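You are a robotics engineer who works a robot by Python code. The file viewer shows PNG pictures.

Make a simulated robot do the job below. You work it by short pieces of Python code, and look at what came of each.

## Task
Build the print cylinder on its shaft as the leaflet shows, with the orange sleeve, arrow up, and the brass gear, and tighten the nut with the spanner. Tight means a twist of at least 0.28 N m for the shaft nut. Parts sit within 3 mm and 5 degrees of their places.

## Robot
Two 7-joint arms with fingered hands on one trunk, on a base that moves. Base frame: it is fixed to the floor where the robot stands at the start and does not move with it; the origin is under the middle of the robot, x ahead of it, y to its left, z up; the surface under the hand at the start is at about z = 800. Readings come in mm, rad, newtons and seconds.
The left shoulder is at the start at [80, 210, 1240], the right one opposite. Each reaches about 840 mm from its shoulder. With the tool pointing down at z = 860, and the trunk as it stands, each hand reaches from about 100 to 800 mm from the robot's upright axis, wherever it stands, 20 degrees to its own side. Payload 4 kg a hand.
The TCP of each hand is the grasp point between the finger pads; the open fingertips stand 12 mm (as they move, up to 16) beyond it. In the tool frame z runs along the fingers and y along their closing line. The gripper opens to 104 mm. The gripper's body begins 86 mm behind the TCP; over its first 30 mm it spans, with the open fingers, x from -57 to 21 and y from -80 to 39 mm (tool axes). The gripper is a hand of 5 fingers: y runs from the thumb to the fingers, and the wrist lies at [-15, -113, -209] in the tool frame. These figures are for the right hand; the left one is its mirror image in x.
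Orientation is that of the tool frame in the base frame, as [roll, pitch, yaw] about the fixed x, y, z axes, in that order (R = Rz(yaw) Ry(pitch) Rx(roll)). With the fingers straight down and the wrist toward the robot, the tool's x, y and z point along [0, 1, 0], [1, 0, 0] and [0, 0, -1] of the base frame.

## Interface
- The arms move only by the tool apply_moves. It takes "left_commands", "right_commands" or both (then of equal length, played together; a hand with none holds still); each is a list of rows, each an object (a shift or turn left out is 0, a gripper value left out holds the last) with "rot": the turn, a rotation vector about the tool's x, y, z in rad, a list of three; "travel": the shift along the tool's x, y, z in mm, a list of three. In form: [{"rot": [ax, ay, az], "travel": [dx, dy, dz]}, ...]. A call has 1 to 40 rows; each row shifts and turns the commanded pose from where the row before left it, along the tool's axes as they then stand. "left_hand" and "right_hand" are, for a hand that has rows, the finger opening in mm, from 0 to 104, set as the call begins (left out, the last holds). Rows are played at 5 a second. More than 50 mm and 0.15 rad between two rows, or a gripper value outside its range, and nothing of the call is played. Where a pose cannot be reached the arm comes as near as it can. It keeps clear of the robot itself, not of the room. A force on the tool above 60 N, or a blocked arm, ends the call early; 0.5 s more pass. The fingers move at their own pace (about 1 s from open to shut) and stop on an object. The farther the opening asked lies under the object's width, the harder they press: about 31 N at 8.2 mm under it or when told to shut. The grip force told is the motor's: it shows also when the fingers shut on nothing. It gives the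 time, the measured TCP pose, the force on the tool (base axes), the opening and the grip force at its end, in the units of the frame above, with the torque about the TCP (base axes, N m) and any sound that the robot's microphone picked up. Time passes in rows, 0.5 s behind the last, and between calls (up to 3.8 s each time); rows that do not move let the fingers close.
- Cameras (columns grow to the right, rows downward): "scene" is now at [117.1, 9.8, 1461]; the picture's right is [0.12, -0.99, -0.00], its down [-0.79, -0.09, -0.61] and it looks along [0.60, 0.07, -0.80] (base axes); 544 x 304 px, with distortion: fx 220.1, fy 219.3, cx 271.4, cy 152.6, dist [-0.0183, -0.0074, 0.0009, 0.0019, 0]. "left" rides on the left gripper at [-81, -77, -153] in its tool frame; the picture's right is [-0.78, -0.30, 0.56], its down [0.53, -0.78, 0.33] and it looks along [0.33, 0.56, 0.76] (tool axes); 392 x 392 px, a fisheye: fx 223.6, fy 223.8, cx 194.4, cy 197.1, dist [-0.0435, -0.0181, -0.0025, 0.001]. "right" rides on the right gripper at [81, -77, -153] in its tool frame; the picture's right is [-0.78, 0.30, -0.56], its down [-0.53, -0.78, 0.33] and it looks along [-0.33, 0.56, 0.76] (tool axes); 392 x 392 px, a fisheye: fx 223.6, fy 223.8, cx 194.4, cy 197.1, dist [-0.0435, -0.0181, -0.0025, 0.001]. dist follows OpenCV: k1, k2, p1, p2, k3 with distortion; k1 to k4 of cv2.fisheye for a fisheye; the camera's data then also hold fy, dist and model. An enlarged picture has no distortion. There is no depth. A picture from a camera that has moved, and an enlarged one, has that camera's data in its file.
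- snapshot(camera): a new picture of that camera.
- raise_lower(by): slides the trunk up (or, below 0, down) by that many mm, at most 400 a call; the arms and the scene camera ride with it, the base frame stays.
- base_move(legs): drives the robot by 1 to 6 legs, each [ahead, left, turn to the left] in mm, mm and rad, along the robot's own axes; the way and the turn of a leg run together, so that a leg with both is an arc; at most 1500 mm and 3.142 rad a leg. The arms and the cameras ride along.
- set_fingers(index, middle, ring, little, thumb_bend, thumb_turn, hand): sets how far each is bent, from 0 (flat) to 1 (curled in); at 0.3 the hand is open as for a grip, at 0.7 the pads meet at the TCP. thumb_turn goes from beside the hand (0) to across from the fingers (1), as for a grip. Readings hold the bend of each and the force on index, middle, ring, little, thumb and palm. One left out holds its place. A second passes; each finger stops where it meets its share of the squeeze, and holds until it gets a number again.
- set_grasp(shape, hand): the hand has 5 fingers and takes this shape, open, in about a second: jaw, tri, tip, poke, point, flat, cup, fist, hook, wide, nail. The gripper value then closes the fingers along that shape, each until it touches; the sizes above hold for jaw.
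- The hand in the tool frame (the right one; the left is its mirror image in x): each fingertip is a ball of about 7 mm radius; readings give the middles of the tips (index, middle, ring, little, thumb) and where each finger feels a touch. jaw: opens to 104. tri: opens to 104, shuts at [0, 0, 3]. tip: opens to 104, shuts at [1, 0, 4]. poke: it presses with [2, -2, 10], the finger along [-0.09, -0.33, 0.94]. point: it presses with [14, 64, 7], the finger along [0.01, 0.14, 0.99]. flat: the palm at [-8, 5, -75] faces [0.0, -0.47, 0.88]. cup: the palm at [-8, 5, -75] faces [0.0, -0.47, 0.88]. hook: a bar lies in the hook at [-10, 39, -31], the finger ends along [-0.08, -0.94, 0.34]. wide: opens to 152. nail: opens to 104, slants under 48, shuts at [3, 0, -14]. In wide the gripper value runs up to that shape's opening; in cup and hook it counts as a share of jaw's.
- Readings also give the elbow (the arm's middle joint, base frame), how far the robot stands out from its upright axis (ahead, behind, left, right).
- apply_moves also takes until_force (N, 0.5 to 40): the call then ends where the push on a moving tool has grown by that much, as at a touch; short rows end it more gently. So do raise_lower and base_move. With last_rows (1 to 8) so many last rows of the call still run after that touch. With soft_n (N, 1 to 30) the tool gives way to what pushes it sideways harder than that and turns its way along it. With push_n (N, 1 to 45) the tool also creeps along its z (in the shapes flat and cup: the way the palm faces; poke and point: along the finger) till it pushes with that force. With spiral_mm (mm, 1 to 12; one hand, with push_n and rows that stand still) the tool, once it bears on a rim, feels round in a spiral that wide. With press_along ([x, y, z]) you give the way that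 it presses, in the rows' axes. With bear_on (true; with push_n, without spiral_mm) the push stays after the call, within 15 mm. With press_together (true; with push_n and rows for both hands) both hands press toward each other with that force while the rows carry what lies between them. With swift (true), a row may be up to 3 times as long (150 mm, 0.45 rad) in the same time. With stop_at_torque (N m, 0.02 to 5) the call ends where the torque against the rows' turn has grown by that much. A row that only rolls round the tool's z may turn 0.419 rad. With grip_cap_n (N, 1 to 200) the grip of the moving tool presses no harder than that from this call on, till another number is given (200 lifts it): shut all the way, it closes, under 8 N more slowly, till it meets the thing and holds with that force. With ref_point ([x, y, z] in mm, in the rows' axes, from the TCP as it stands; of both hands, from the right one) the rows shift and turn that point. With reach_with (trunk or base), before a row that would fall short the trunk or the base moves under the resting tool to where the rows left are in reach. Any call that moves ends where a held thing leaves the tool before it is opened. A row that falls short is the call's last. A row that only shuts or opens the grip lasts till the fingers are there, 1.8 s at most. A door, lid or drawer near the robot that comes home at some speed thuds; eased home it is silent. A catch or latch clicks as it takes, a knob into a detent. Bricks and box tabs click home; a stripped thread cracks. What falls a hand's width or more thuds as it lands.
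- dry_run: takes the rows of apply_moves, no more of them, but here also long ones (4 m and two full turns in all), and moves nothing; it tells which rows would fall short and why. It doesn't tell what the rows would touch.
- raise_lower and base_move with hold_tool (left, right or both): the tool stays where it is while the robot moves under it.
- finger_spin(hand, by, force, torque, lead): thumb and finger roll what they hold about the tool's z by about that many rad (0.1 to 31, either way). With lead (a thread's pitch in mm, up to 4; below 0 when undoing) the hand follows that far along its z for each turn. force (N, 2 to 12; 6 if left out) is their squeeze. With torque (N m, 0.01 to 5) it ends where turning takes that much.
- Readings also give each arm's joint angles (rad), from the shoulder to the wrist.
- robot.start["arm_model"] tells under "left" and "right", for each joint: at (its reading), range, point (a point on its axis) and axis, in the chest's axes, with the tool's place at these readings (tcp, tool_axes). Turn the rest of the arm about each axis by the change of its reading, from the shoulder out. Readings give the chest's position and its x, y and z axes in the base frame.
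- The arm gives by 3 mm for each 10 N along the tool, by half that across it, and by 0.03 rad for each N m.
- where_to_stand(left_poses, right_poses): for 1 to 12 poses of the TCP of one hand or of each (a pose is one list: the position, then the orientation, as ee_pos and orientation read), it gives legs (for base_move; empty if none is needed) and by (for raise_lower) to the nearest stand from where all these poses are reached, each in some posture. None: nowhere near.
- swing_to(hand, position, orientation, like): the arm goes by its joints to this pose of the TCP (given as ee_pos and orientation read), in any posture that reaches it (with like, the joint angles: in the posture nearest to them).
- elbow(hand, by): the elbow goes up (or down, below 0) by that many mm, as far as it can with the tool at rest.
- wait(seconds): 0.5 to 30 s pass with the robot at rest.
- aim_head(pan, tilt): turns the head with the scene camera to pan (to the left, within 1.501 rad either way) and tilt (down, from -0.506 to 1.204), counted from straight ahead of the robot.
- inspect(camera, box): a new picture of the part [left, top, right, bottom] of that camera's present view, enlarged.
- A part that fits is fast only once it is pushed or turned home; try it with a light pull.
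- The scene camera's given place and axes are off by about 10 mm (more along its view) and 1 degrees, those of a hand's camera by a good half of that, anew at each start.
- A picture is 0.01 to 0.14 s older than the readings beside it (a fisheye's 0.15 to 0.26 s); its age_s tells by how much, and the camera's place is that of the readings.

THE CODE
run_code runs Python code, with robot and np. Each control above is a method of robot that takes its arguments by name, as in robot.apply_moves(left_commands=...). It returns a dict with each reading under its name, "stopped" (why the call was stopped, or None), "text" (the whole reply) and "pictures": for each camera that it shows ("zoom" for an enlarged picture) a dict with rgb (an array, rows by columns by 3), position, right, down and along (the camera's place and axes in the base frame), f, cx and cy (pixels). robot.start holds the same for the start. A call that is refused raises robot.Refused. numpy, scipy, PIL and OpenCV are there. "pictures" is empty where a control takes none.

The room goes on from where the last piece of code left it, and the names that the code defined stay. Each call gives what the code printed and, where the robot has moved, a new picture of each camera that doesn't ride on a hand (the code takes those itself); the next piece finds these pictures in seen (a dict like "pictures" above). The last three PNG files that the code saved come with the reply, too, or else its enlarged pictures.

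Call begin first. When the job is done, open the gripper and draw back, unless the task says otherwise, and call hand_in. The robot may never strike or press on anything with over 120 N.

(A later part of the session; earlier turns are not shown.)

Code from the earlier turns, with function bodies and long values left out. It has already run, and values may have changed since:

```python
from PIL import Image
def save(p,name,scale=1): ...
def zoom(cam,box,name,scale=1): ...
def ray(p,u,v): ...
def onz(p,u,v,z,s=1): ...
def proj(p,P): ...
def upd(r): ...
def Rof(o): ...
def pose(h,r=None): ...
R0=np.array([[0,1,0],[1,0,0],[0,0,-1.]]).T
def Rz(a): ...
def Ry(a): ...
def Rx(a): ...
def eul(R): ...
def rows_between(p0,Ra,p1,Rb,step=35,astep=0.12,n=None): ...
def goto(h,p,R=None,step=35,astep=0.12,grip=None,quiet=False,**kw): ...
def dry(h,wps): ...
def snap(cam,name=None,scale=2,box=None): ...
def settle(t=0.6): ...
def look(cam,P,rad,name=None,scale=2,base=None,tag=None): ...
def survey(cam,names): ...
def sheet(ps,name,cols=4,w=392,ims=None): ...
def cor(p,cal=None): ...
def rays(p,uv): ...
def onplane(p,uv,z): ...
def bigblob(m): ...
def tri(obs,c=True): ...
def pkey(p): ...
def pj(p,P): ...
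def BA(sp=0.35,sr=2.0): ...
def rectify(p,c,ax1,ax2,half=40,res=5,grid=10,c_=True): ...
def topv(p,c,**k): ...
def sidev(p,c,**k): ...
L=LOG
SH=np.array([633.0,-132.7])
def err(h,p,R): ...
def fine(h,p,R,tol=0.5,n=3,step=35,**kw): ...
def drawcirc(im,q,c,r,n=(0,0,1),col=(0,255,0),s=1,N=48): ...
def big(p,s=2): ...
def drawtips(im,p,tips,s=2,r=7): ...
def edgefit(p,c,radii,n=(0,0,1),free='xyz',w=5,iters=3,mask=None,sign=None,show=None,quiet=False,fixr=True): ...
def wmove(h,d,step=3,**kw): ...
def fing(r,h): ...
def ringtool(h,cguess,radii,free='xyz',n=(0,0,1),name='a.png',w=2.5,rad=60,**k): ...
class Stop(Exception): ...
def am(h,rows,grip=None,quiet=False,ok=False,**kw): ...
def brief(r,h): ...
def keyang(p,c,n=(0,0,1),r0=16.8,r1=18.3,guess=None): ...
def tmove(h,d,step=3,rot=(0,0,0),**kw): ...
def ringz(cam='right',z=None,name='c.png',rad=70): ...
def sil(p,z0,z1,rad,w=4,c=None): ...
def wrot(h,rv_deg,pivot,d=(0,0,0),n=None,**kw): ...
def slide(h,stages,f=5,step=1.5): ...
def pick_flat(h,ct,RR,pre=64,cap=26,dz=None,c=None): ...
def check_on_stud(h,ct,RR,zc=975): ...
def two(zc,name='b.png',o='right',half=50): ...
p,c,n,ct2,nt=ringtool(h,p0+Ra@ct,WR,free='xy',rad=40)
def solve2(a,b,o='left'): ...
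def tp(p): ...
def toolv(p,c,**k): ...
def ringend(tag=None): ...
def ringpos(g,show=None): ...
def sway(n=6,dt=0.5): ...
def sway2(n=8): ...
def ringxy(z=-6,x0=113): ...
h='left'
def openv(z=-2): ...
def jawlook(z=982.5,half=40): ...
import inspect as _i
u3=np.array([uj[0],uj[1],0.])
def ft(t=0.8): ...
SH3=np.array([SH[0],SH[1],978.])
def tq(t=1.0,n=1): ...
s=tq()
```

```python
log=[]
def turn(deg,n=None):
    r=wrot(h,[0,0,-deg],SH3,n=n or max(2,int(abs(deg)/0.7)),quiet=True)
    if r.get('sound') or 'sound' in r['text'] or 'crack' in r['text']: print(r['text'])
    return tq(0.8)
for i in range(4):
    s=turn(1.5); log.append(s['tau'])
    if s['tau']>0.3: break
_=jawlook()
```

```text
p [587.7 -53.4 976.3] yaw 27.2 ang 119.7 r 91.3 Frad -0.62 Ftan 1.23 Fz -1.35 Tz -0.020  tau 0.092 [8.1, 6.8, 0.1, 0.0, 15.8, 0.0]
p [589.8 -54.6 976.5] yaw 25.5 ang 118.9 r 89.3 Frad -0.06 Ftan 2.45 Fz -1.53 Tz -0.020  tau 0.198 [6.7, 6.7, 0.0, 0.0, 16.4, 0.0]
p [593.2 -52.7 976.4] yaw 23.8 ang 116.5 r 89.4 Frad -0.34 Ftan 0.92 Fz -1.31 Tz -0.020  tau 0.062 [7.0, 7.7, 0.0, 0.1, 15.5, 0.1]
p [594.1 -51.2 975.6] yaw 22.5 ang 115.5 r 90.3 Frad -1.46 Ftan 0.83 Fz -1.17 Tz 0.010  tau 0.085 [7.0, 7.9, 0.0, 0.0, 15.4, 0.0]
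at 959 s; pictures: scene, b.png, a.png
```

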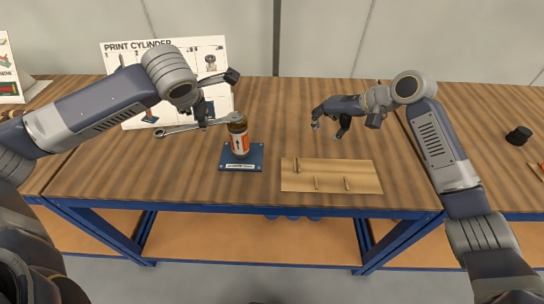

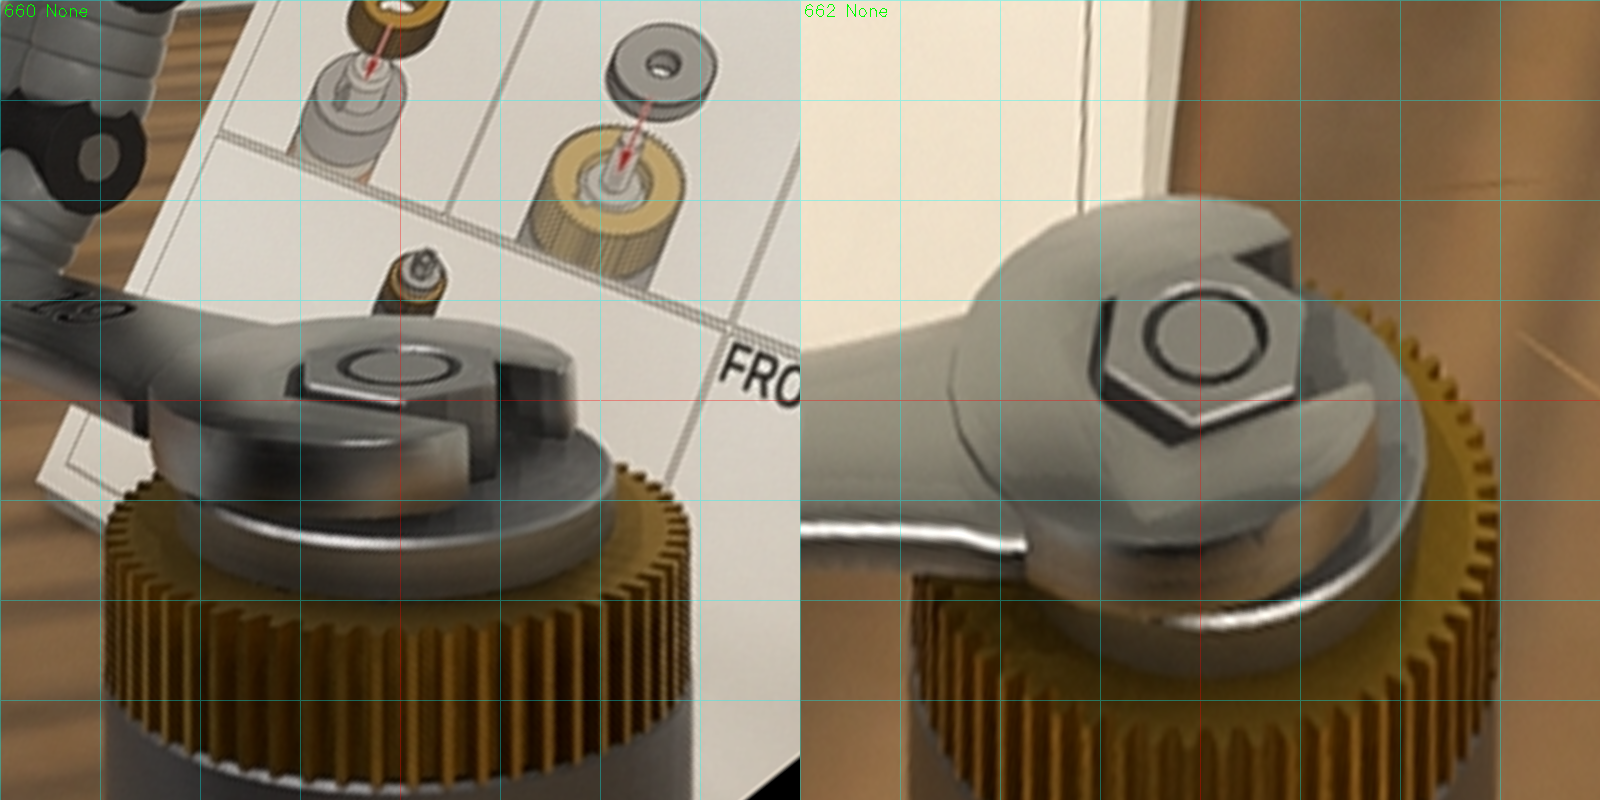

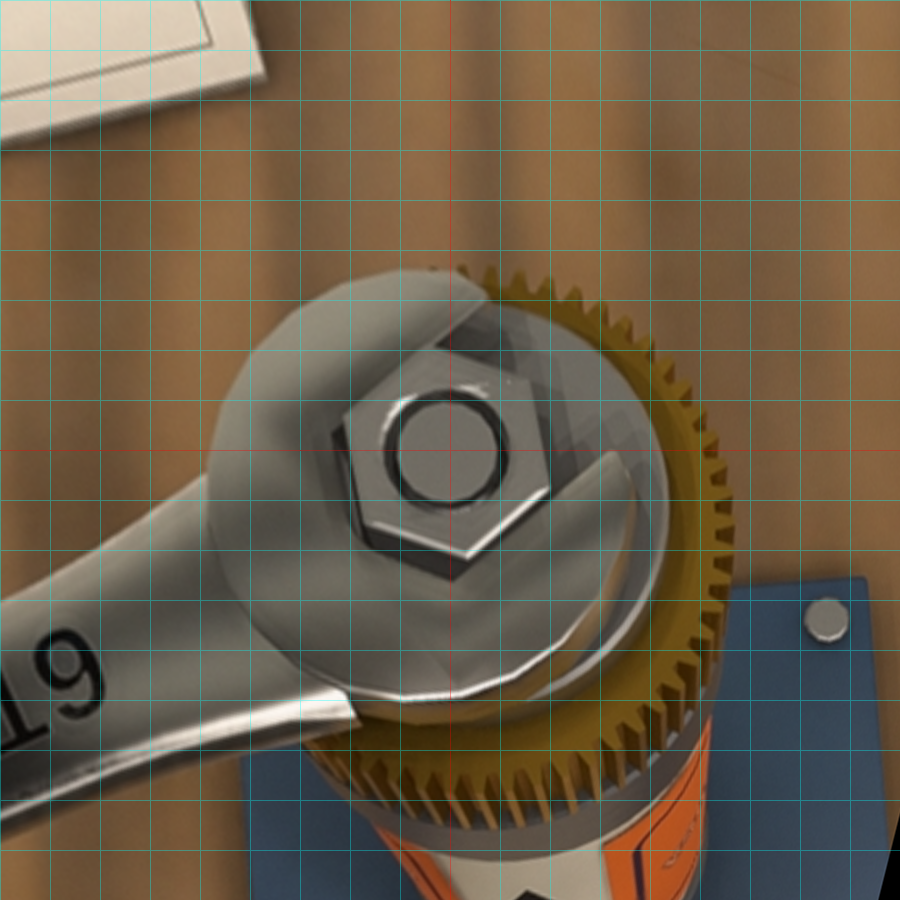

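```python
p0,Ra=pose(h)
poses=[(SH3+Rz(-a)@(p0-SH3),Rz(-a)@Ra) for a in (10,20,30,40,50)]
print(dry(h,poses))
for i in range(4):
    s=turn(2); log.append(s['tau'])
    if s['tau']>0.33: break
ps=robot.inspect(camera='scene',box=[80,20,290,190])['pictures']['zoom']; Image.fromarray(ps['rgb']).save('c.png')
pl=robot.snapshot(camera='left')['pictures']['left']; pr=robot.snapshot(camera='right')['pictures']['right']
Image.fromarray(np.hstack([pl['rgb'],pr['rgb']])).resize((1568,784)).save('d.png')
p=look(h,[*SH,980],45); Image.fromarray(topv(p,[*SH,982.5],half=45,res=10,grid=5)).save('a.png')
```

```text
every row is in reach
left fingertips at the last pose, as now bent (base frame): [[679.0, -64.0, 973.0], [686.0, -50.0, 974.0], [677.0, -25.0, 1043.0], [683.0, -15.0, 1047.0], [656.0, -44.0, 975.0]]
{'stopped': None, 'text': 'every row is in reach\nleft fingertips at the last pose, as now bent (base frame): [[679.0, -64.0, 973.0], [686.0, -50.0, 974.0], [677.0, -25.0, 1043.0], [683.0, -15.0, 1047.0], [656.0, -44.0, 975.0]]', 'every row is in reach': '', 'left fingertips at the last pose, as now bent (base frame)': [[679.0, -64.0, 973.0], [686.0, -50.0, 974.0], [677.0, -25.0, 1043.0], [683.0, -15.0, 1047.0], [656.0, -44.0, 975.0]], 'pictures': {}}
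p [596.7 -50.5 976.4] yaw 20.7 ang 113.8 r 89.9 Frad -0.98 Ftan 3.20 Fz -1.39 Tz -0.020  tau 0.267 [7.0, 6.1, 0.0, 0.0, 16.1, 0.0]
p [598.7 -48.5 977.4] yaw 18.6 ang 112.2 r 90.9 Frad -2.46 Ftan 1.26 Fz -1.54 Tz 0.010  tau 0.125 [7.2, 6.8, 0.0, 0.1, 15.1, 0.0]
p [601.9 -48.1 977. ] yaw 16.7 ang 110.2 r 90.1 Frad -2.12 Ftan 3.30 Fz -1.62 Tz 0.020  tau 0.318 [7.0, 6.0, 0.1, 0.1, 16.3, 0.0]
p [606.2 -46.5 976.3] yaw 14.7 ang 107.3 r 90.3 Frad -2.03 Ftan 0.78 Fz -1.52 Tz 0.020  tau 0.090 [7.3, 7.3, 0.0, 0.0, 15.1, 0.0]
at 965 s; pictures: scene, c.png, d.png, a.png
```

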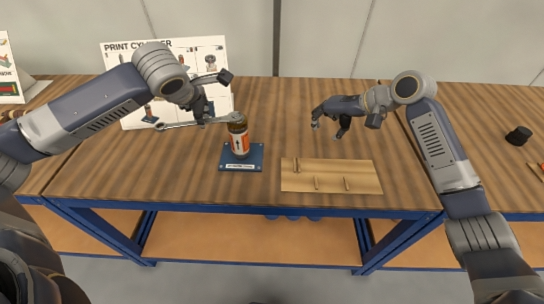

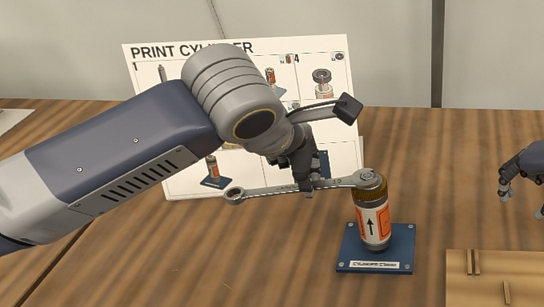

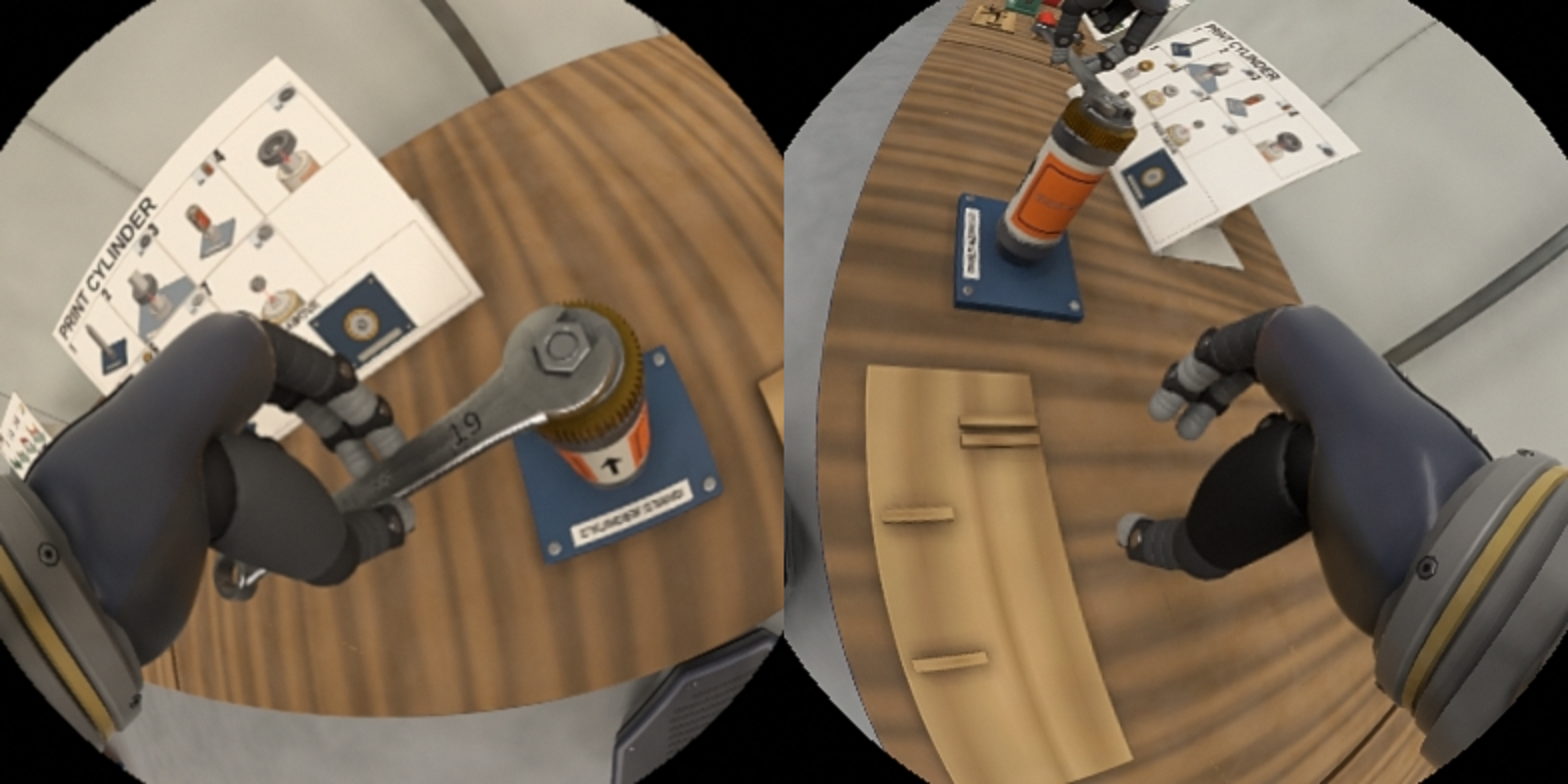

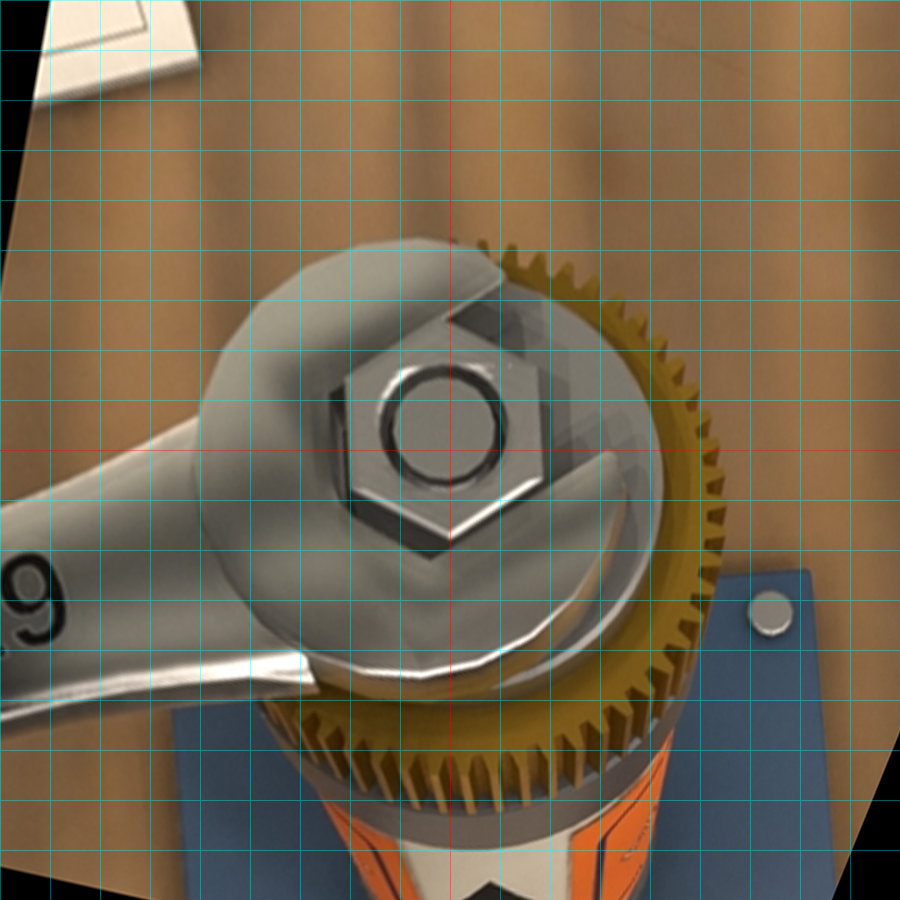

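```python
def turn(deg,dr=0.0,n=None):
    p,_=pose(h); e=(p-SH3); e[2]=0; e/=np.linalg.norm(e)
    r=wrot(h,[0,0,-deg],SH3,d=e*dr,n=n or max(2,int(abs(deg)/0.5)),quiet=True)
    if r.get('sound') or 'sound' in r['text'] or 'crack' in r['text']: print(r['text'])
    return tq(0.8)
for i in range(8):
    dr=float(np.clip(0.25*(s['Fr']-1.0),-0.7,0.7))
    s=turn(1.5,dr); log.append(s['tau'])
    if s['tau']>0.44: break
_=jawlook()
```

```text
p [610.  -45.7 976.5] yaw 13.1 ang 104.8 r 90.0 Frad -0.25 Ftan 2.40 Fz -1.34 Tz 0.020  tau 0.236 [7.3, 7.5, 0.0, 0.0, 16.2, 0.0]
p [609.8 -45.8 976.9] yaw 11.6 ang 104.9 r 89.9 Frad -0.15 Ftan 0.92 Fz -1.54 Tz 0.040  tau 0.123 [7.4, 7.6, 0.0, 0.0, 15.7, 0.0]
p [613.4 -44.4 975.5] yaw 10.3 ang 102.5 r 90.4 Frad 0.63 Ftan 1.69 Fz -1.37 Tz -0.010  tau 0.143 [6.9, 7.2, 0.1, 0.0, 16.1, 0.0]
p [615.  -44.4 977. ] yaw 8.8 ang 101.5 r 90.1 Frad 0.38 Ftan 2.59 Fz -2.02 Tz 0.010  tau 0.243 [6.8, 7.0, 0.0, 0.0, 15.8, 0.0]
p [617.7 -45.3 976. ] yaw 7.2 ang 99.9 r 88.7 Frad 1.24 Ftan 3.53 Fz -2.01 Tz 0.030  tau 0.343 [6.6, 6.2, 0.0, 0.0, 16.5, 0.0]
p [621.1 -45.6 976.8] yaw 5.7 ang 97.8 r 87.9 Frad 1.58 Ftan 1.37 Fz -1.69 Tz -0.010  tau 0.110 [7.1, 7.1, 0.0, 0.1, 15.5, 0.0]
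p [621.1 -43.7 977.1] yaw 4.1 ang 97.6 r 89.8 Frad 1.78 Ftan 3.60 Fz -1.88 Tz 0.020  tau 0.343 [6.7, 5.9, 0.0, 0.1, 16.2, 0.1]
p [624.7 -42.6 976.7] yaw 2.6 ang 95.3 r 90.5 Frad 1.41 Ftan 1.53 Fz -1.73 Tz -0.020  tau 0.118 [6.8, 7.1, 0.0, 0.1, 15.3, 0.0]
at 980 s; pictures: scene, b.png, a.png
```

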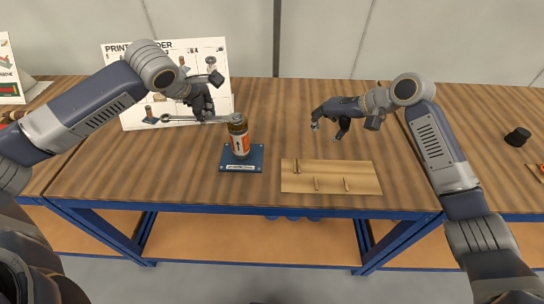

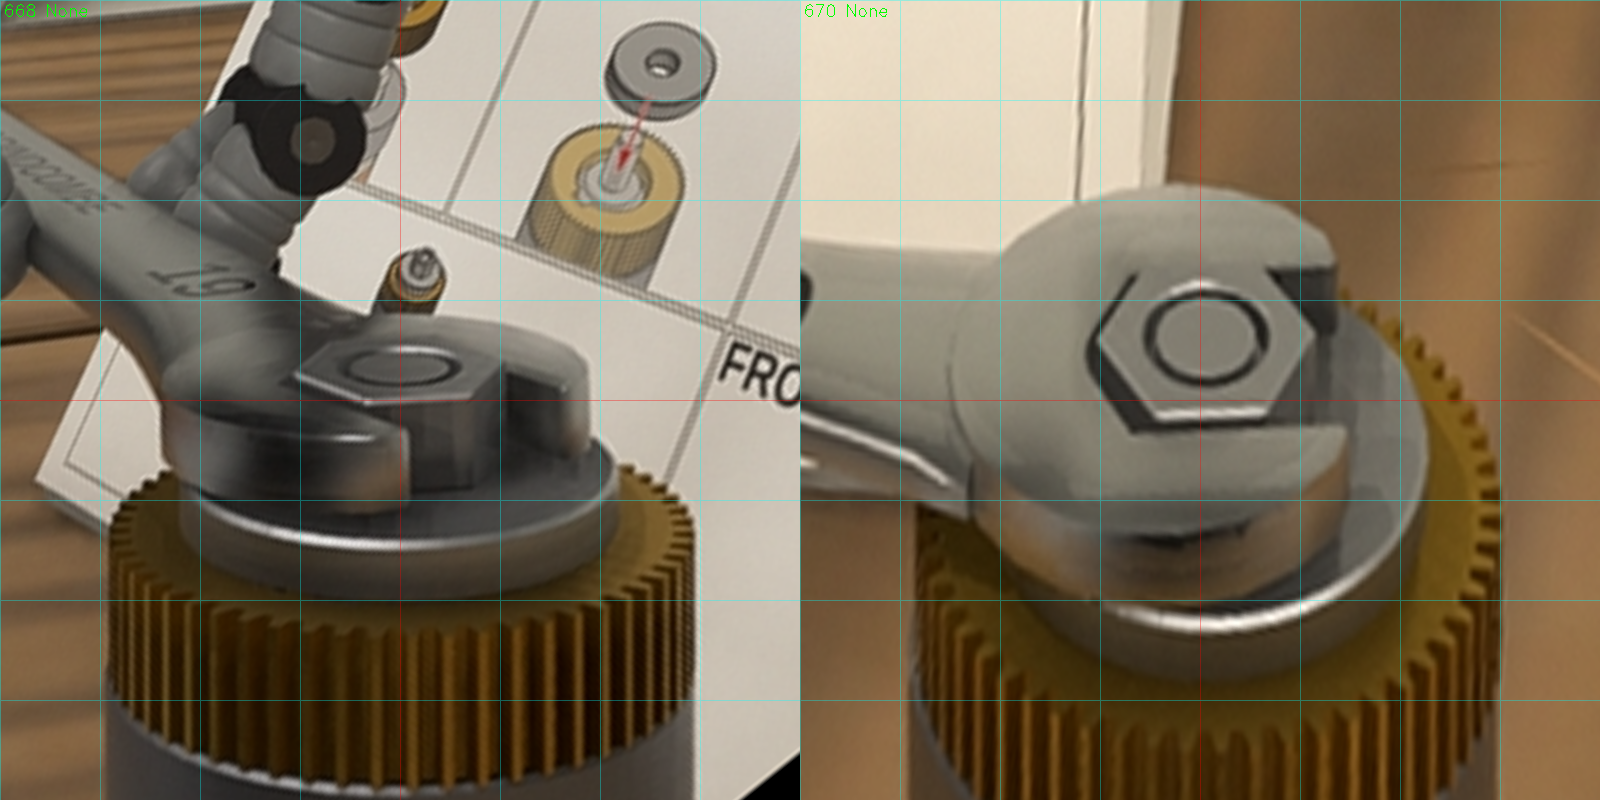

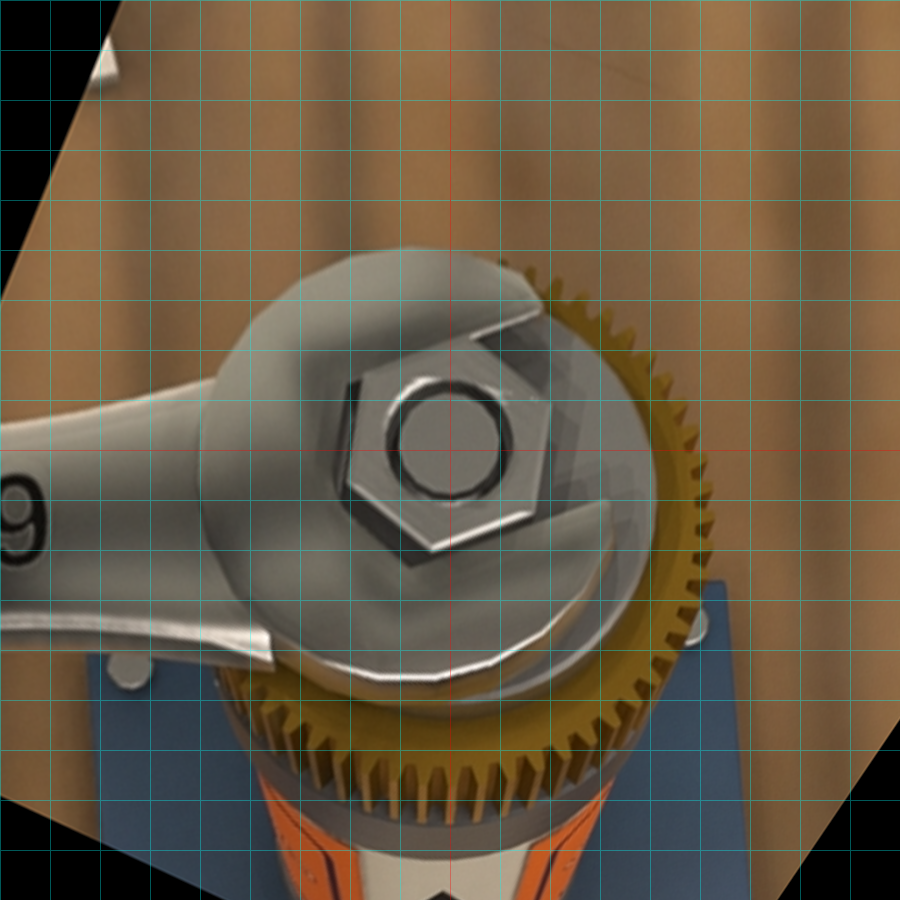

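```python
import cv2
def nutimg():
    p=look('scene',[*SH,982],45)
    try: return topv(p,[*SH,982.5],half=40,res=10,grid=0)
    except Exception as e: return topv(p,[*SH,982.5],half=40,res=10,grid=1000)
ims=[nutimg()]; taus=[s['tau']]
for i in range(10):
    s=turn(0.5,0.0,n=2); log.append(s['tau']); taus.append(s['tau']); ims.append(nutimg())
    if s['tau']>0.55: break
Image.fromarray(np.hstack([ims[0],ims[-1]])).save('a.png')
```

```text
p [625.1 -43.1 976.1] yaw 2.1 ang 95.0 r 89.9 Frad 1.56 Ftan 0.87 Fz -1.80 Tz 0.000  tau 0.078 [7.2, 7.0, 0.0, 0.0, 15.2, 0.1]
p [626.  -43.3 976.6] yaw 1.6 ang 94.5 r 89.7 Frad 0.61 Ftan 2.73 Fz -1.77 Tz 0.020  tau 0.265 [6.8, 6.2, 0.0, 0.0, 15.9, 0.0]
p [626.5 -44.1 976.8] yaw 1.2 ang 94.2 r 88.8 Frad 0.83 Ftan 3.56 Fz -1.79 Tz -0.030  tau 0.286 [7.0, 5.6, 0.1, 0.0, 16.7, 0.1]
p [625.9 -43.4 976.6] yaw 0.5 ang 94.5 r 89.6 Frad 0.32 Ftan 3.70 Fz -1.80 Tz 0.000  tau 0.331 [7.1, 5.7, 0.1, 0.1, 16.7, 0.1]
p [628.3 -43.3 977.1] yaw 0.0 ang 93.0 r 89.5 Frad 0.41 Ftan 4.50 Fz -1.94 Tz -0.010  tau 0.393 [6.6, 5.4, 0.0, 0.0, 16.6, 0.1]
p [629.9 -43.2 977.2] yaw -0.4 ang 92.0 r 89.6 Frad -0.12 Ftan 5.10 Fz -1.95 Tz 0.040  tau 0.496 [6.3, 5.6, 0.0, 0.0, 16.4, 0.1]
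p [629.3 -43.2 976.9] yaw -0.8 ang 92.4 r 89.6 Frad 1.31 Ftan 3.13 Fz -1.58 Tz 0.040  tau 0.320 [6.5, 6.4, 0.0, 0.0, 15.8, 0.0]
p [630.7 -43.1 976.9] yaw -1.6 ang 91.5 r 89.6 Frad 0.08 Ftan 3.08 Fz -1.84 Tz -0.010  tau 0.266 [6.6, 6.1, 0.0, 0.0, 16.0, 0.0]
p [631.2 -42.8 975. ] yaw -2.1 ang 91.1 r 89.9 Frad 1.12 Ftan 3.27 Fz -1.80 Tz 0.030  tau 0.324 [6.8, 5.8, 0.1, 0.0, 16.3, 0.0]
p [632.7 -43.5 977.4] yaw -2.1 ang 90.2 r 89.2 Frad 0.46 Ftan 4.88 Fz -1.84 Tz 0.060  tau 0.495 [6.2, 5.7, 0.0, 0.0, 16.7, 0.0]
at 994 s; pictures: scene, a.png
```

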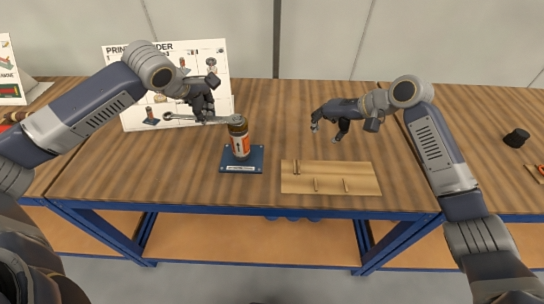

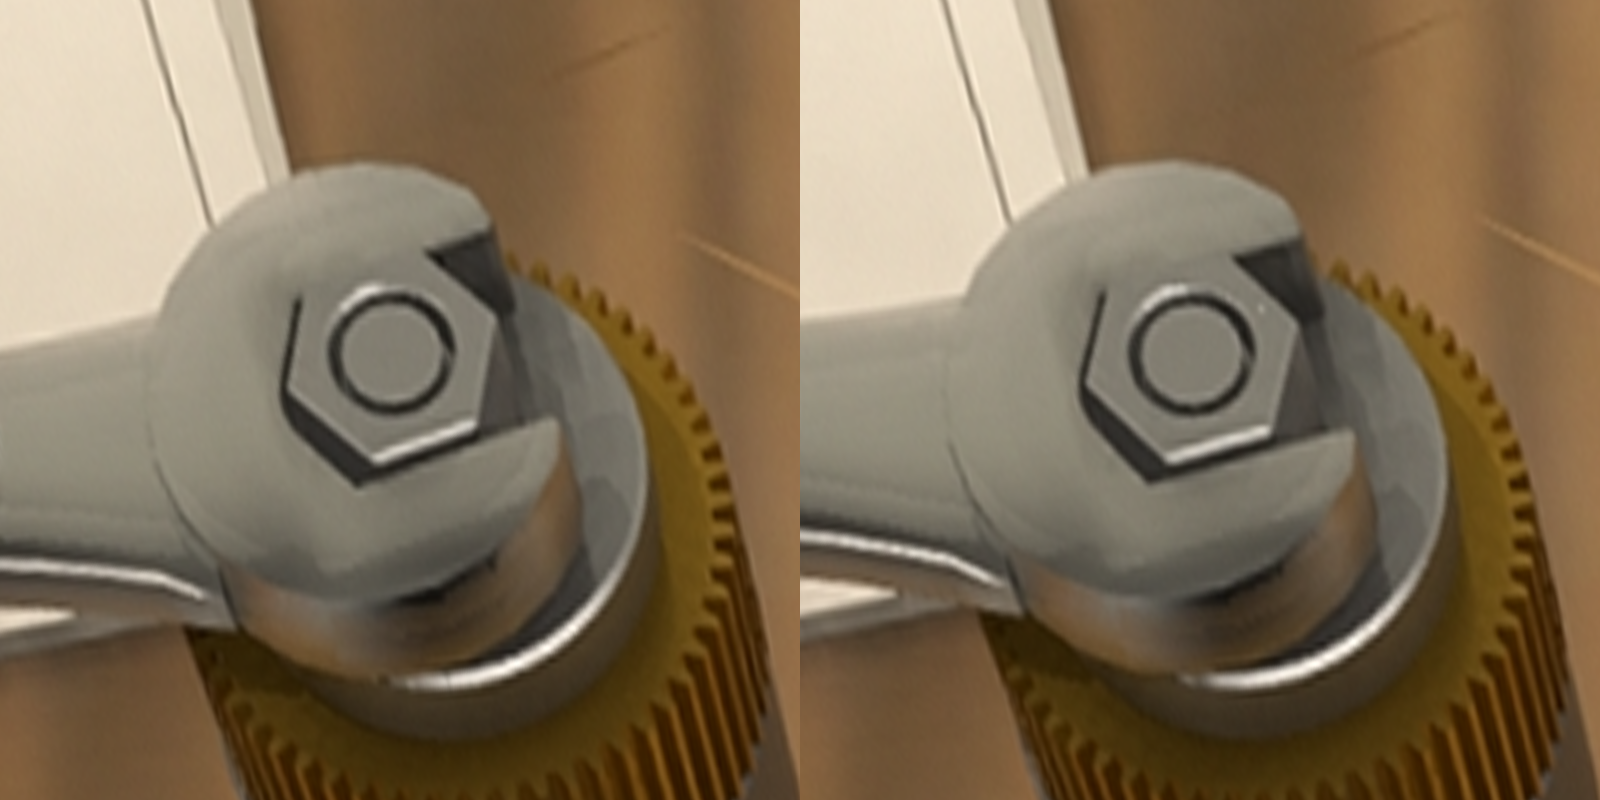

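```python
from scipy.optimize import minimize
from scipy.ndimage import map_coordinates, gaussian_filter
def g(im): 
    a=np.asarray(im).astype(float).mean(2); a=gaussian_filter(a,1.5); return a
c0=np.array([390.,353.])
yy,xx=np.mgrid[0:800,0:800]
rr=np.hypot(xx-c0[0],yy-c0[1]); aa=np.degrees(np.arctan2(yy-c0[1],xx-c0[0]))
def reg(A,B,mask):
    X=xx[mask]-c0[0];Y=yy[mask]-c0[1]; a=A[mask]; a=(a-a.mean())/a.std()
    def f(q):
        t=np.radians(q[0]); b=map_coordinates(B,[c0[1]+q[2]+np.sin(t)*X+np.cos(t)*Y,c0[0]+q[1]+np.cos(t)*X-np.sin(t)*Y],order=1); b=(b-b.mean())/b.std(); return np.mean((a-b)**2)
    return minimize(f,[1,0,0],method='Nelder-Mead',options=dict(initial_simplex=[[0,0,0],[2,0,0],[0,2,0],[0,0,2]])).x
m=(rr<114)&(xx%2==0)
G=[g(i) for i in ims]
for k in range(len(G)): print(k,round(taus[k],3),reg(G[0],G[k],m).round(2))
```

```text
0 0.118 [0. 0. 0.]
1 0.078 [ 0.06 -0.98 -0.63]
2 0.265 [ 0.21 -0.32  0.6 ]
3 0.286 [ 0.55 -0.84  0.02]
4 0.331 [ 0.95 -0.24  0.01]
5 0.393 [ 1.34 -0.1   0.46]
6 0.496 [ 2.1  -0.89  0.43]
7 0.32 [3.31 0.24 0.22]
8 0.266 [ 3.2  -0.84 -0.64]
9 0.324 [ 3.18 -0.15  0.21]
10 0.495 [3.5  0.24 0.79]
at 994 s; pictures: none, as the robot has not moved
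```

```python
for i in range(10):
    s=turn(0.5,float(np.clip(0.2*(s['Fr']-1.0),-0.3,0.3)),n=2); log.append(s['tau']); taus.append(s['tau']); ims.append(nutimg())
    G.append(g(ims[-1])); print('    nut',reg(G[10],G[-1],m).round(2))
    if s['tau']>0.6: break
Image.fromarray(np.hstack([ims[10],ims[-1]])).save('a.png')
```

```text
p [633.5 -43.  976.8] yaw -3.0 ang 89.7 r 89.7 Frad 1.28 Ftan 4.22 Fz -1.88 Tz 0.000  tau 0.378 [6.5, 5.9, 0.0, 0.0, 16.4, 0.0]
    nut [ 0.59 -1.22 -0.28]
p [633.6 -42.7 975.7] yaw -3.5 ang 89.6 r 90.0 Frad 1.06 Ftan 4.96 Fz -1.87 Tz -0.010  tau 0.436 [6.2, 5.7, 0.0, 0.1, 16.9, 0.1]
    nut [ 1.18 -0.66 -0.65]
p [634.7 -43.4 975.8] yaw -3.5 ang 88.9 r 89.3 Frad 0.69 Ftan 5.37 Fz -1.96 Tz 0.010  tau 0.490 [5.8, 5.8, 0.1, 0.0, 16.8, 0.0]
    nut [ 1.75 -0.54 -0.74]
p [635.3 -43.5 976.9] yaw -4.5 ang 88.5 r 89.2 Frad 1.12 Ftan 2.48 Fz -1.70 Tz 0.010  tau 0.231 [6.6, 7.0, 0.1, 0.0, 15.4, 0.0]
    nut [ 3.   -0.59  0.03]
p [635.5 -42.9 976.3] yaw -4.9 ang 88.4 r 89.8 Frad 0.51 Ftan 2.83 Fz -1.37 Tz -0.020  tau 0.234 [6.6, 6.5, 0.1, 0.0, 15.9, 0.0]
    nut [ 3.   -0.73 -0.93]
p [636.8 -43.8 976.8] yaw -5.5 ang 87.6 r 89.0 Frad 1.41 Ftan 3.35 Fz -1.74 Tz 0.030  tau 0.328 [6.7, 5.9, 0.1, 0.0, 16.2, 0.1]
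    nut [ 3.12 -0.23 -0.74]
p [637.5 -44.2 975.8] yaw -6.0 ang 87.1 r 88.6 Frad 0.84 Ftan 4.37 Fz -1.94 Tz 0.010  tau 0.397 [6.3, 5.6, 0.0, 0.1, 16.7, 0.1]
    nut [ 3.52 -0.12  0.44]
p [639.3 -43.  977. ] yaw -6.5 ang 86.0 r 89.9 Frad 1.12 Ftan 2.12 Fz -1.63 Tz -0.010  tau 0.181 [6.7, 7.0, 0.0, 0.0, 15.2, 0.0]
    nut [5.24 0.11 0.41]
p [639.5 -42.9 977.4] yaw -7.0 ang 85.9 r 90.0 Frad 1.45 Ftan 1.38 Fz -2.38 Tz -0.010  tau 0.114 [7.0, 6.8, 0.0, 0.0, 15.2, 0.0]
    nut [ 5.27 -1.1   0.34]
p [641.  -43.5 976.2] yaw -7.5 ang 84.9 r 89.6 Frad 1.43 Ftan 1.67 Fz -1.46 Tz -0.010  tau 0.140 [6.9, 7.1, 0.1, 0.1, 15.2, 0.0]
    nut [ 6.18 -0.21  0.06]
at 1009 s; pictures: scene, a.png
```

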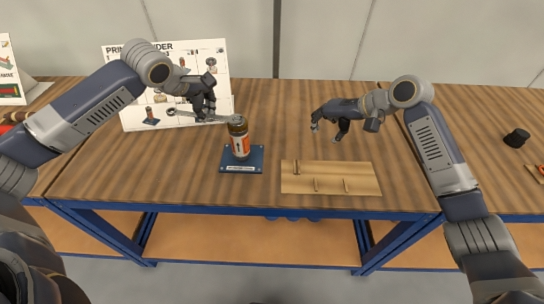

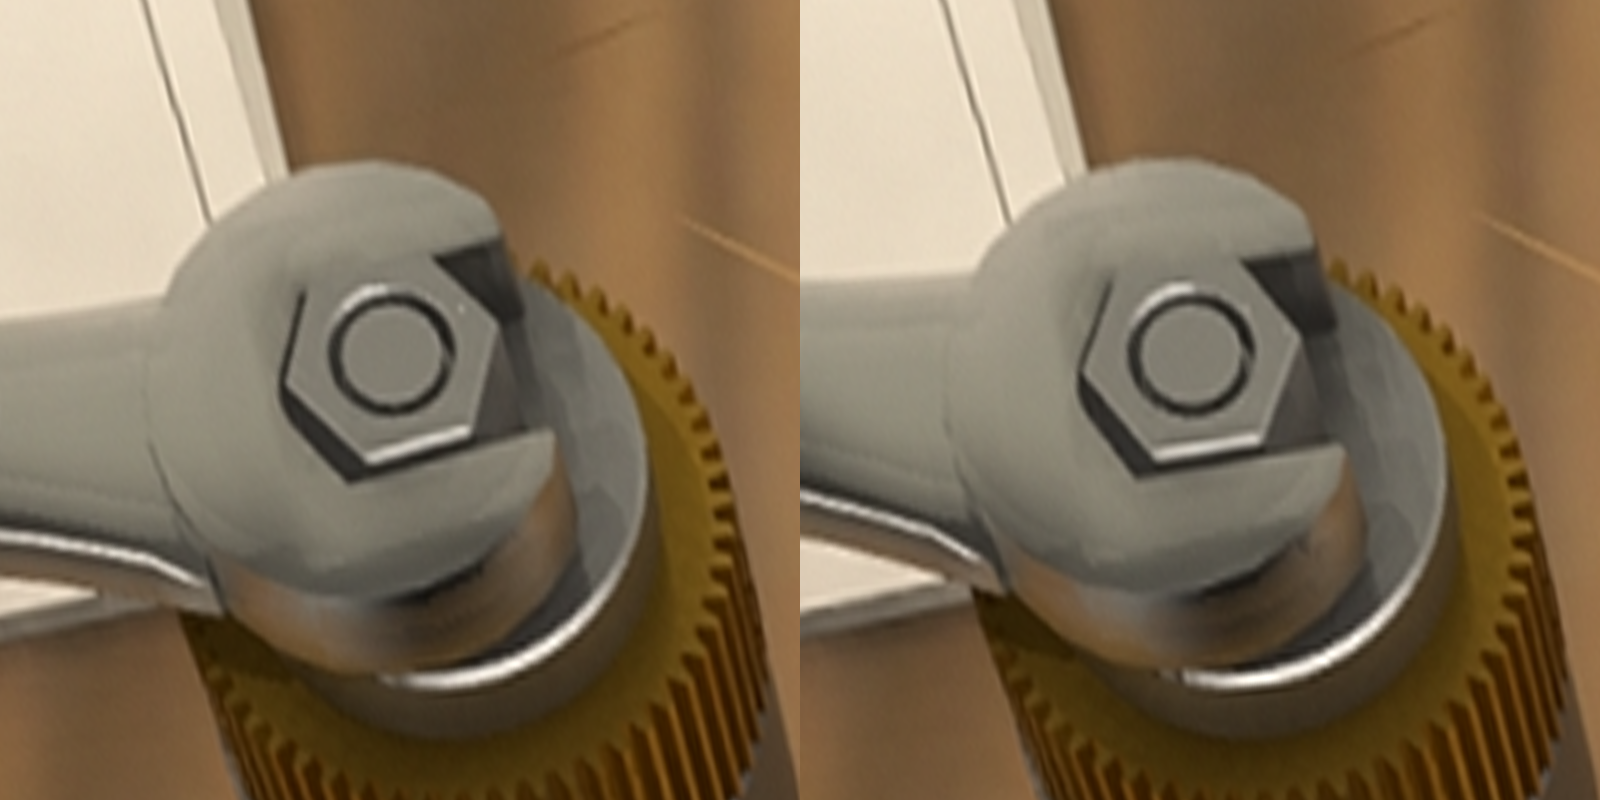

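```python
s=turn(-0.8,0.3,n=2)
pr=robot.snapshot(camera='right')['pictures']['right']; print(pr['position'],pr['along'],pose('right'))
_=two(978,'b.png',o='right',half=32)
```

```text
p [640.1 -42.4 976.7] yaw -6.7 ang 85.5 r 90.6 Frad -0.74 Ftan 0.94 Fz -1.72 Tz -0.040  tau 0.045 [7.0, 7.3, 0.1, 0.0, 14.9, 0.0]
[ 522.4 -430.2 1075.4] [ 0.63  0.42 -0.66] (array([ 643.3, -382.8,  938.2]), array([[-0.87,  0.49,  0.08],
       [ 0.5 ,  0.85,  0.15],
       [ 0.  ,  0.17, -0.99]]))
at 1010 s; pictures: scene, b.png
```

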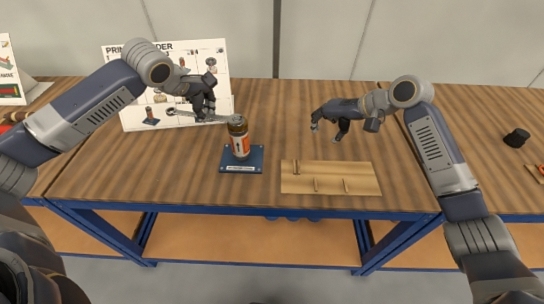

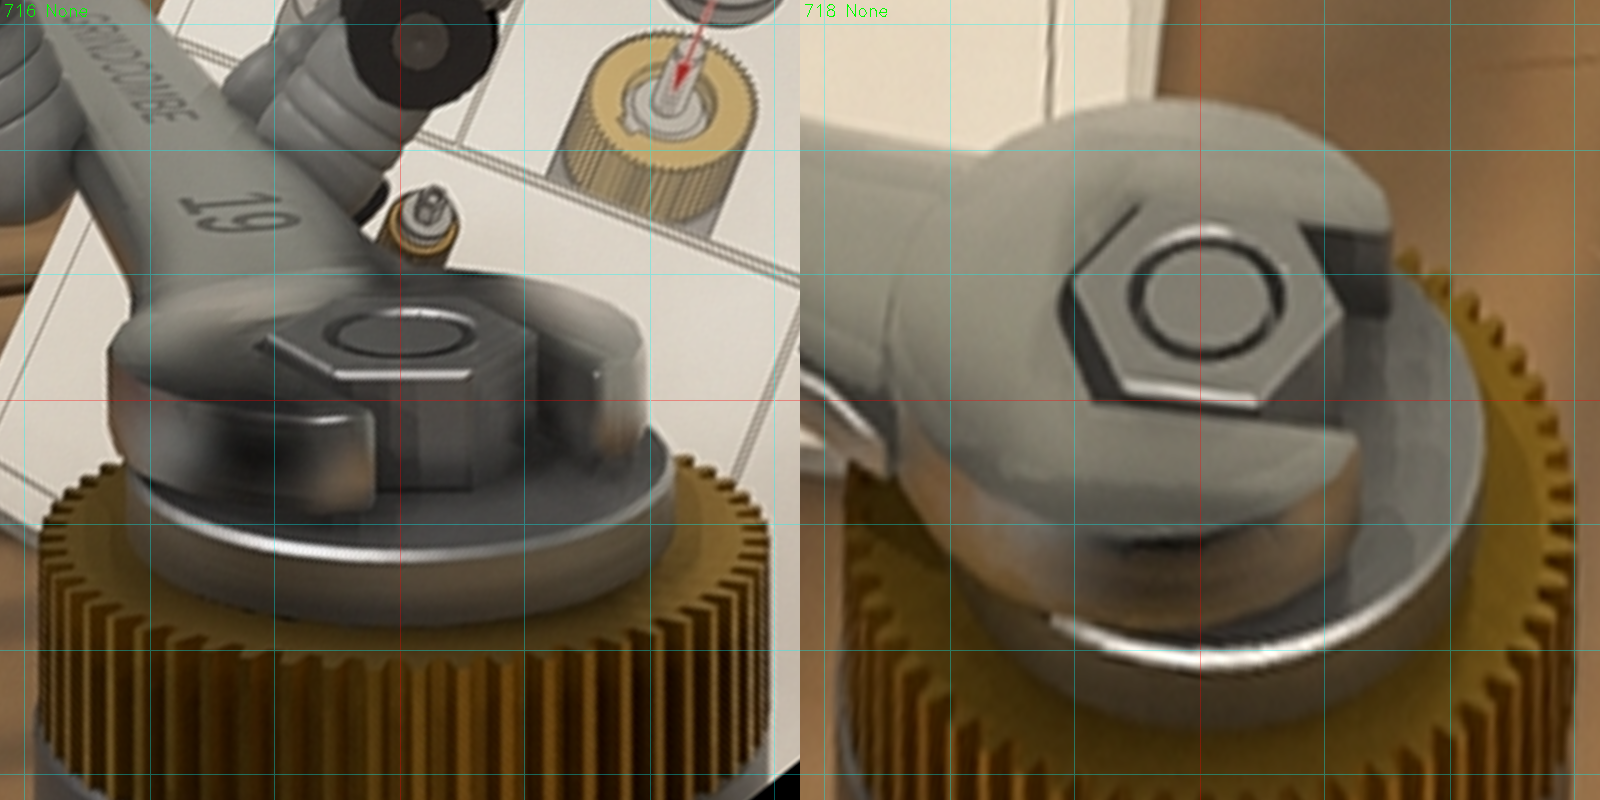

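```python
co=np.array([81,-77,-153.]); cl=np.array([-0.33,0.56,0.76])
for yaw,tilt in [(60,-10),(70,-30),(75,-40),(80,-45),(70,30)]:
    R=Rz(yaw)@R0@Rx(tilt)
    cam=np.array([540,-400,982.]); p=cam-R@co; d=SH3-cam; d/=np.linalg.norm(d)
    print(yaw,tilt,'tcp',p,'look',R@cl,'ang',np.degrees(np.arccos(R@cl@d)),'wrist',p+R@[-15,-113,-209])
```

```text
60 -10 tcp [ 661.35 -351.82  844.7 ] look [ 0.63  0.43 -0.65] ang 51.79048982755882 wrist [ 600.55 -487.12 1030.9 ]
70 -30 tcp [ 665.09 -293.15  888.  ] look [ 0.61  0.7  -0.38] ang 30.066400884003496 wrist [ 609.97 -488.44 1012.5 ]
75 -40 tcp [ 658.96 -268.99  914.29] look [ 0.56  0.8  -0.22] ang 19.57876335228463 wrist [ 616.27 -486.25 1001.76]
80 -45 tcp [ 648.01 -253.9   928.26] look [ 0.49  0.86 -0.14] ang 12.581556561293466 wrist [ 623.25 -480.74  996.14]
70 30 tcp [ 612.76 -436.93  811.  ] look [ 0.35 -0.01 -0.94] ang 83.48217731441463 wrist [ 629.12 -435.82 1048.5 ]
at 1010 s; pictures: none, as the robot has not moved
```

```python
Rr=Rz(72)@R0@Rx(-35); cam=np.array([535,-425,980.]); pR=cam-Rr@co; print(pR)
r=dry('right',[(pR,Rr)])
if 'every row is in reach' in r['text']:
    goto('right',pR,Rr,step=15,astep=0.06)
    ft(); 
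    pr=look('right',[*SH,978],40); print(pr['position']); Image.fromarray(sidev(pr,[*SH,978],half=32,res=14,grid=1000)).save('b.png')
```

```text
[ 658.65 -306.58  898.84]
every row is in reach
right fingertips at the last pose, as now bent (base frame): [[658.0, -280.0, 912.0], [674.0, -285.0, 912.0], [670.0, -351.0, 941.0], [679.0, -358.0, 945.0], [651.0, -329.0, 879.0]]
right t 1012.8 pos [ 658.9 -306.5  899.6] ori [144.8   0.3 161.9] F [-0.7, 0.0, 0.3] T [0.0, 0.01, 0.01] gap 43.4 grip 0.0
p [639.9 -42.4 976.8] F [-1.57, -1.38, -1.69] T [-0.01, 0.0, -0.06] fing [7.4, 7.8, 0.0, 0.0, 16.5, 0.0]
[ 533.9 -424.8  980.5]
at 1014 s; pictures: scene, b.png
```

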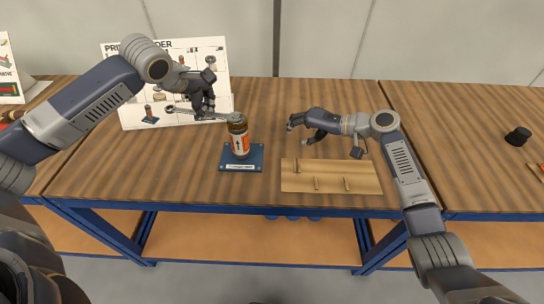

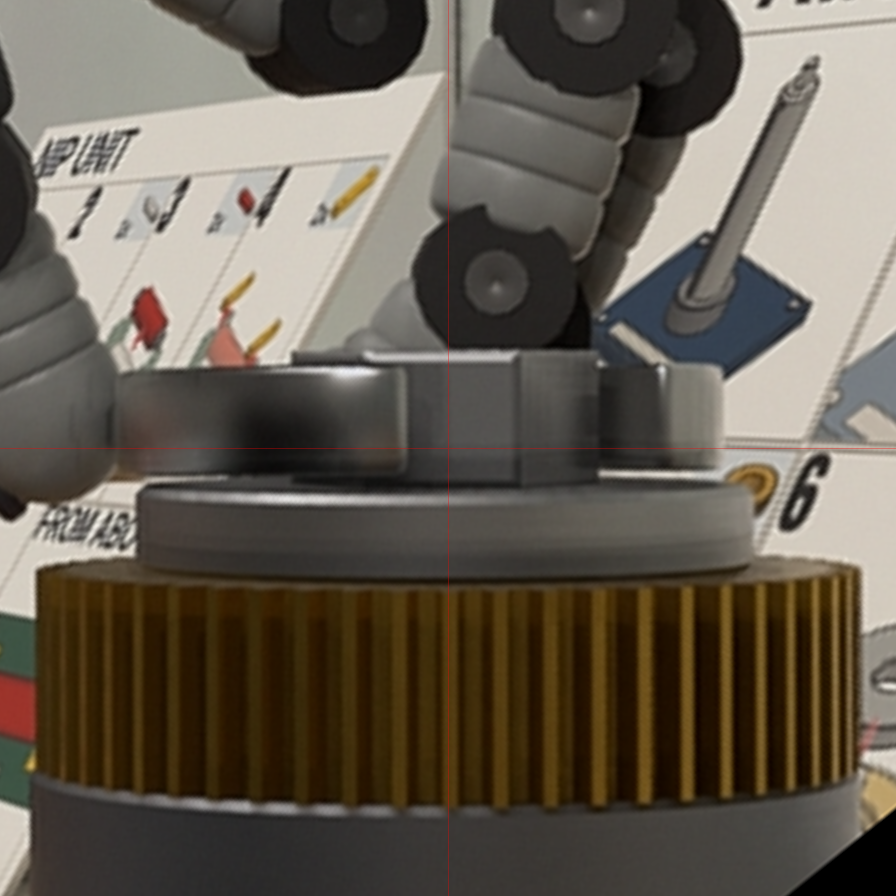

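```python
def sideimg():
    pr=look('right',[*SH,978],40); return np.asarray(sidev(pr,[*SH,978],half=28,res=16,grid=1000))[330:520]
S=[sideimg()]; ims2=[nutimg()]; G2=[g(ims2[0])]; t2=[0]
m2=(rr<112)&(rr>60)&(xx%2==0)
for i in range(12):
    s=turn(0.6,float(np.clip(0.2*(s['Fr']-0.7),-0.3,0.3)),n=2); log.append(s['tau']); t2.append(s['tau']); ims2.append(nutimg()); S.append(sideimg())
    G2.append(g(ims2[-1])); print('    nut',reg(G2[0],G2[-1],m2).round(2))
    if s['tau']>0.62: break
def lab(a,t):
    a=a.copy(); cv2.putText(a,t,(5,25),0,0.9,(0,255,0),2); return a
L=[lab(a,'%.2f'%t) for a,t in zip(S,t2)][1:]
if len(L)%2: L.append(L[-1])
n=len(L)//2
Image.fromarray(np.hstack([np.vstack(L[:n]),np.vstack(L[n:])])).save('b.png')
```

```text
Traceback (most recent call last):
  File "code112", line 6, in <module>
    s=turn(0.6,float(np.clip(0.2*(s['Fr']-0.7),-0.3,0.3)),n=2); log.append(s['tau']); t2.append(s['tau']); ims2.append(nutimg()); S.append(sideimg())
  File "code105", line 2, in turn
    p,_=pose(h); e=(p-SH3); e[2]=0; e/=np.linalg.norm(e)
        ~~~~^^^
  File "code5", line 9, in pose
    r=r or S['last']; return np.array(r[h+'_ee_pos'],float),Rof(r[h+'_orientation'])
           ~^^^^^^^^
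TypeError: list indices must be integers or slices, not str
at 1014 s; pictures: 1616_zoom.png, 1618_zoom.png
```

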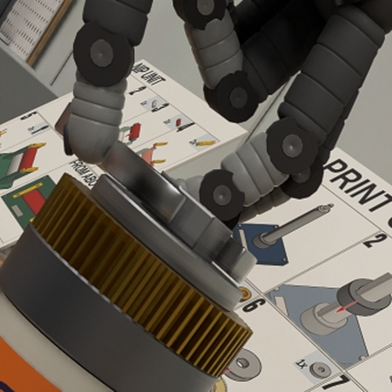

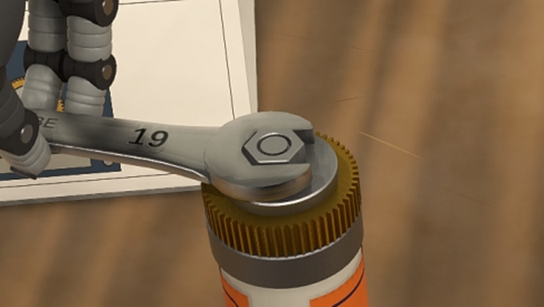

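```python
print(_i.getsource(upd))
import types,builtins
used={}
for k,v in list(globals().items()):
    if isinstance(v,types.FunctionType) and v.__code__.co_filename.startswith('code'):
        for nme in v.__code__.co_names:
            if nme in ('S','g','m','G','L','n','s','log','c0','rr','aa','xx','yy','co','cl','cam','d','p','R','p0','Ra','poses','f','ft','tq','turn','ims','reg','lab','Rr','pR','r','i','k'): used.setdefault(nme,[]).append(k)
print(used)
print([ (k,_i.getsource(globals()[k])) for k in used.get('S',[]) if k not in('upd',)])
```

```text
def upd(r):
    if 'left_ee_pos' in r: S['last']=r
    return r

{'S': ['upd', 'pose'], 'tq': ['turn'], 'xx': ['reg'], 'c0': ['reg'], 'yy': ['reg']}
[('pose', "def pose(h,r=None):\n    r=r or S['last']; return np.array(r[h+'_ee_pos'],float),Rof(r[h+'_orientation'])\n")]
at 1014 s; pictures: none, as the robot has not moved
```

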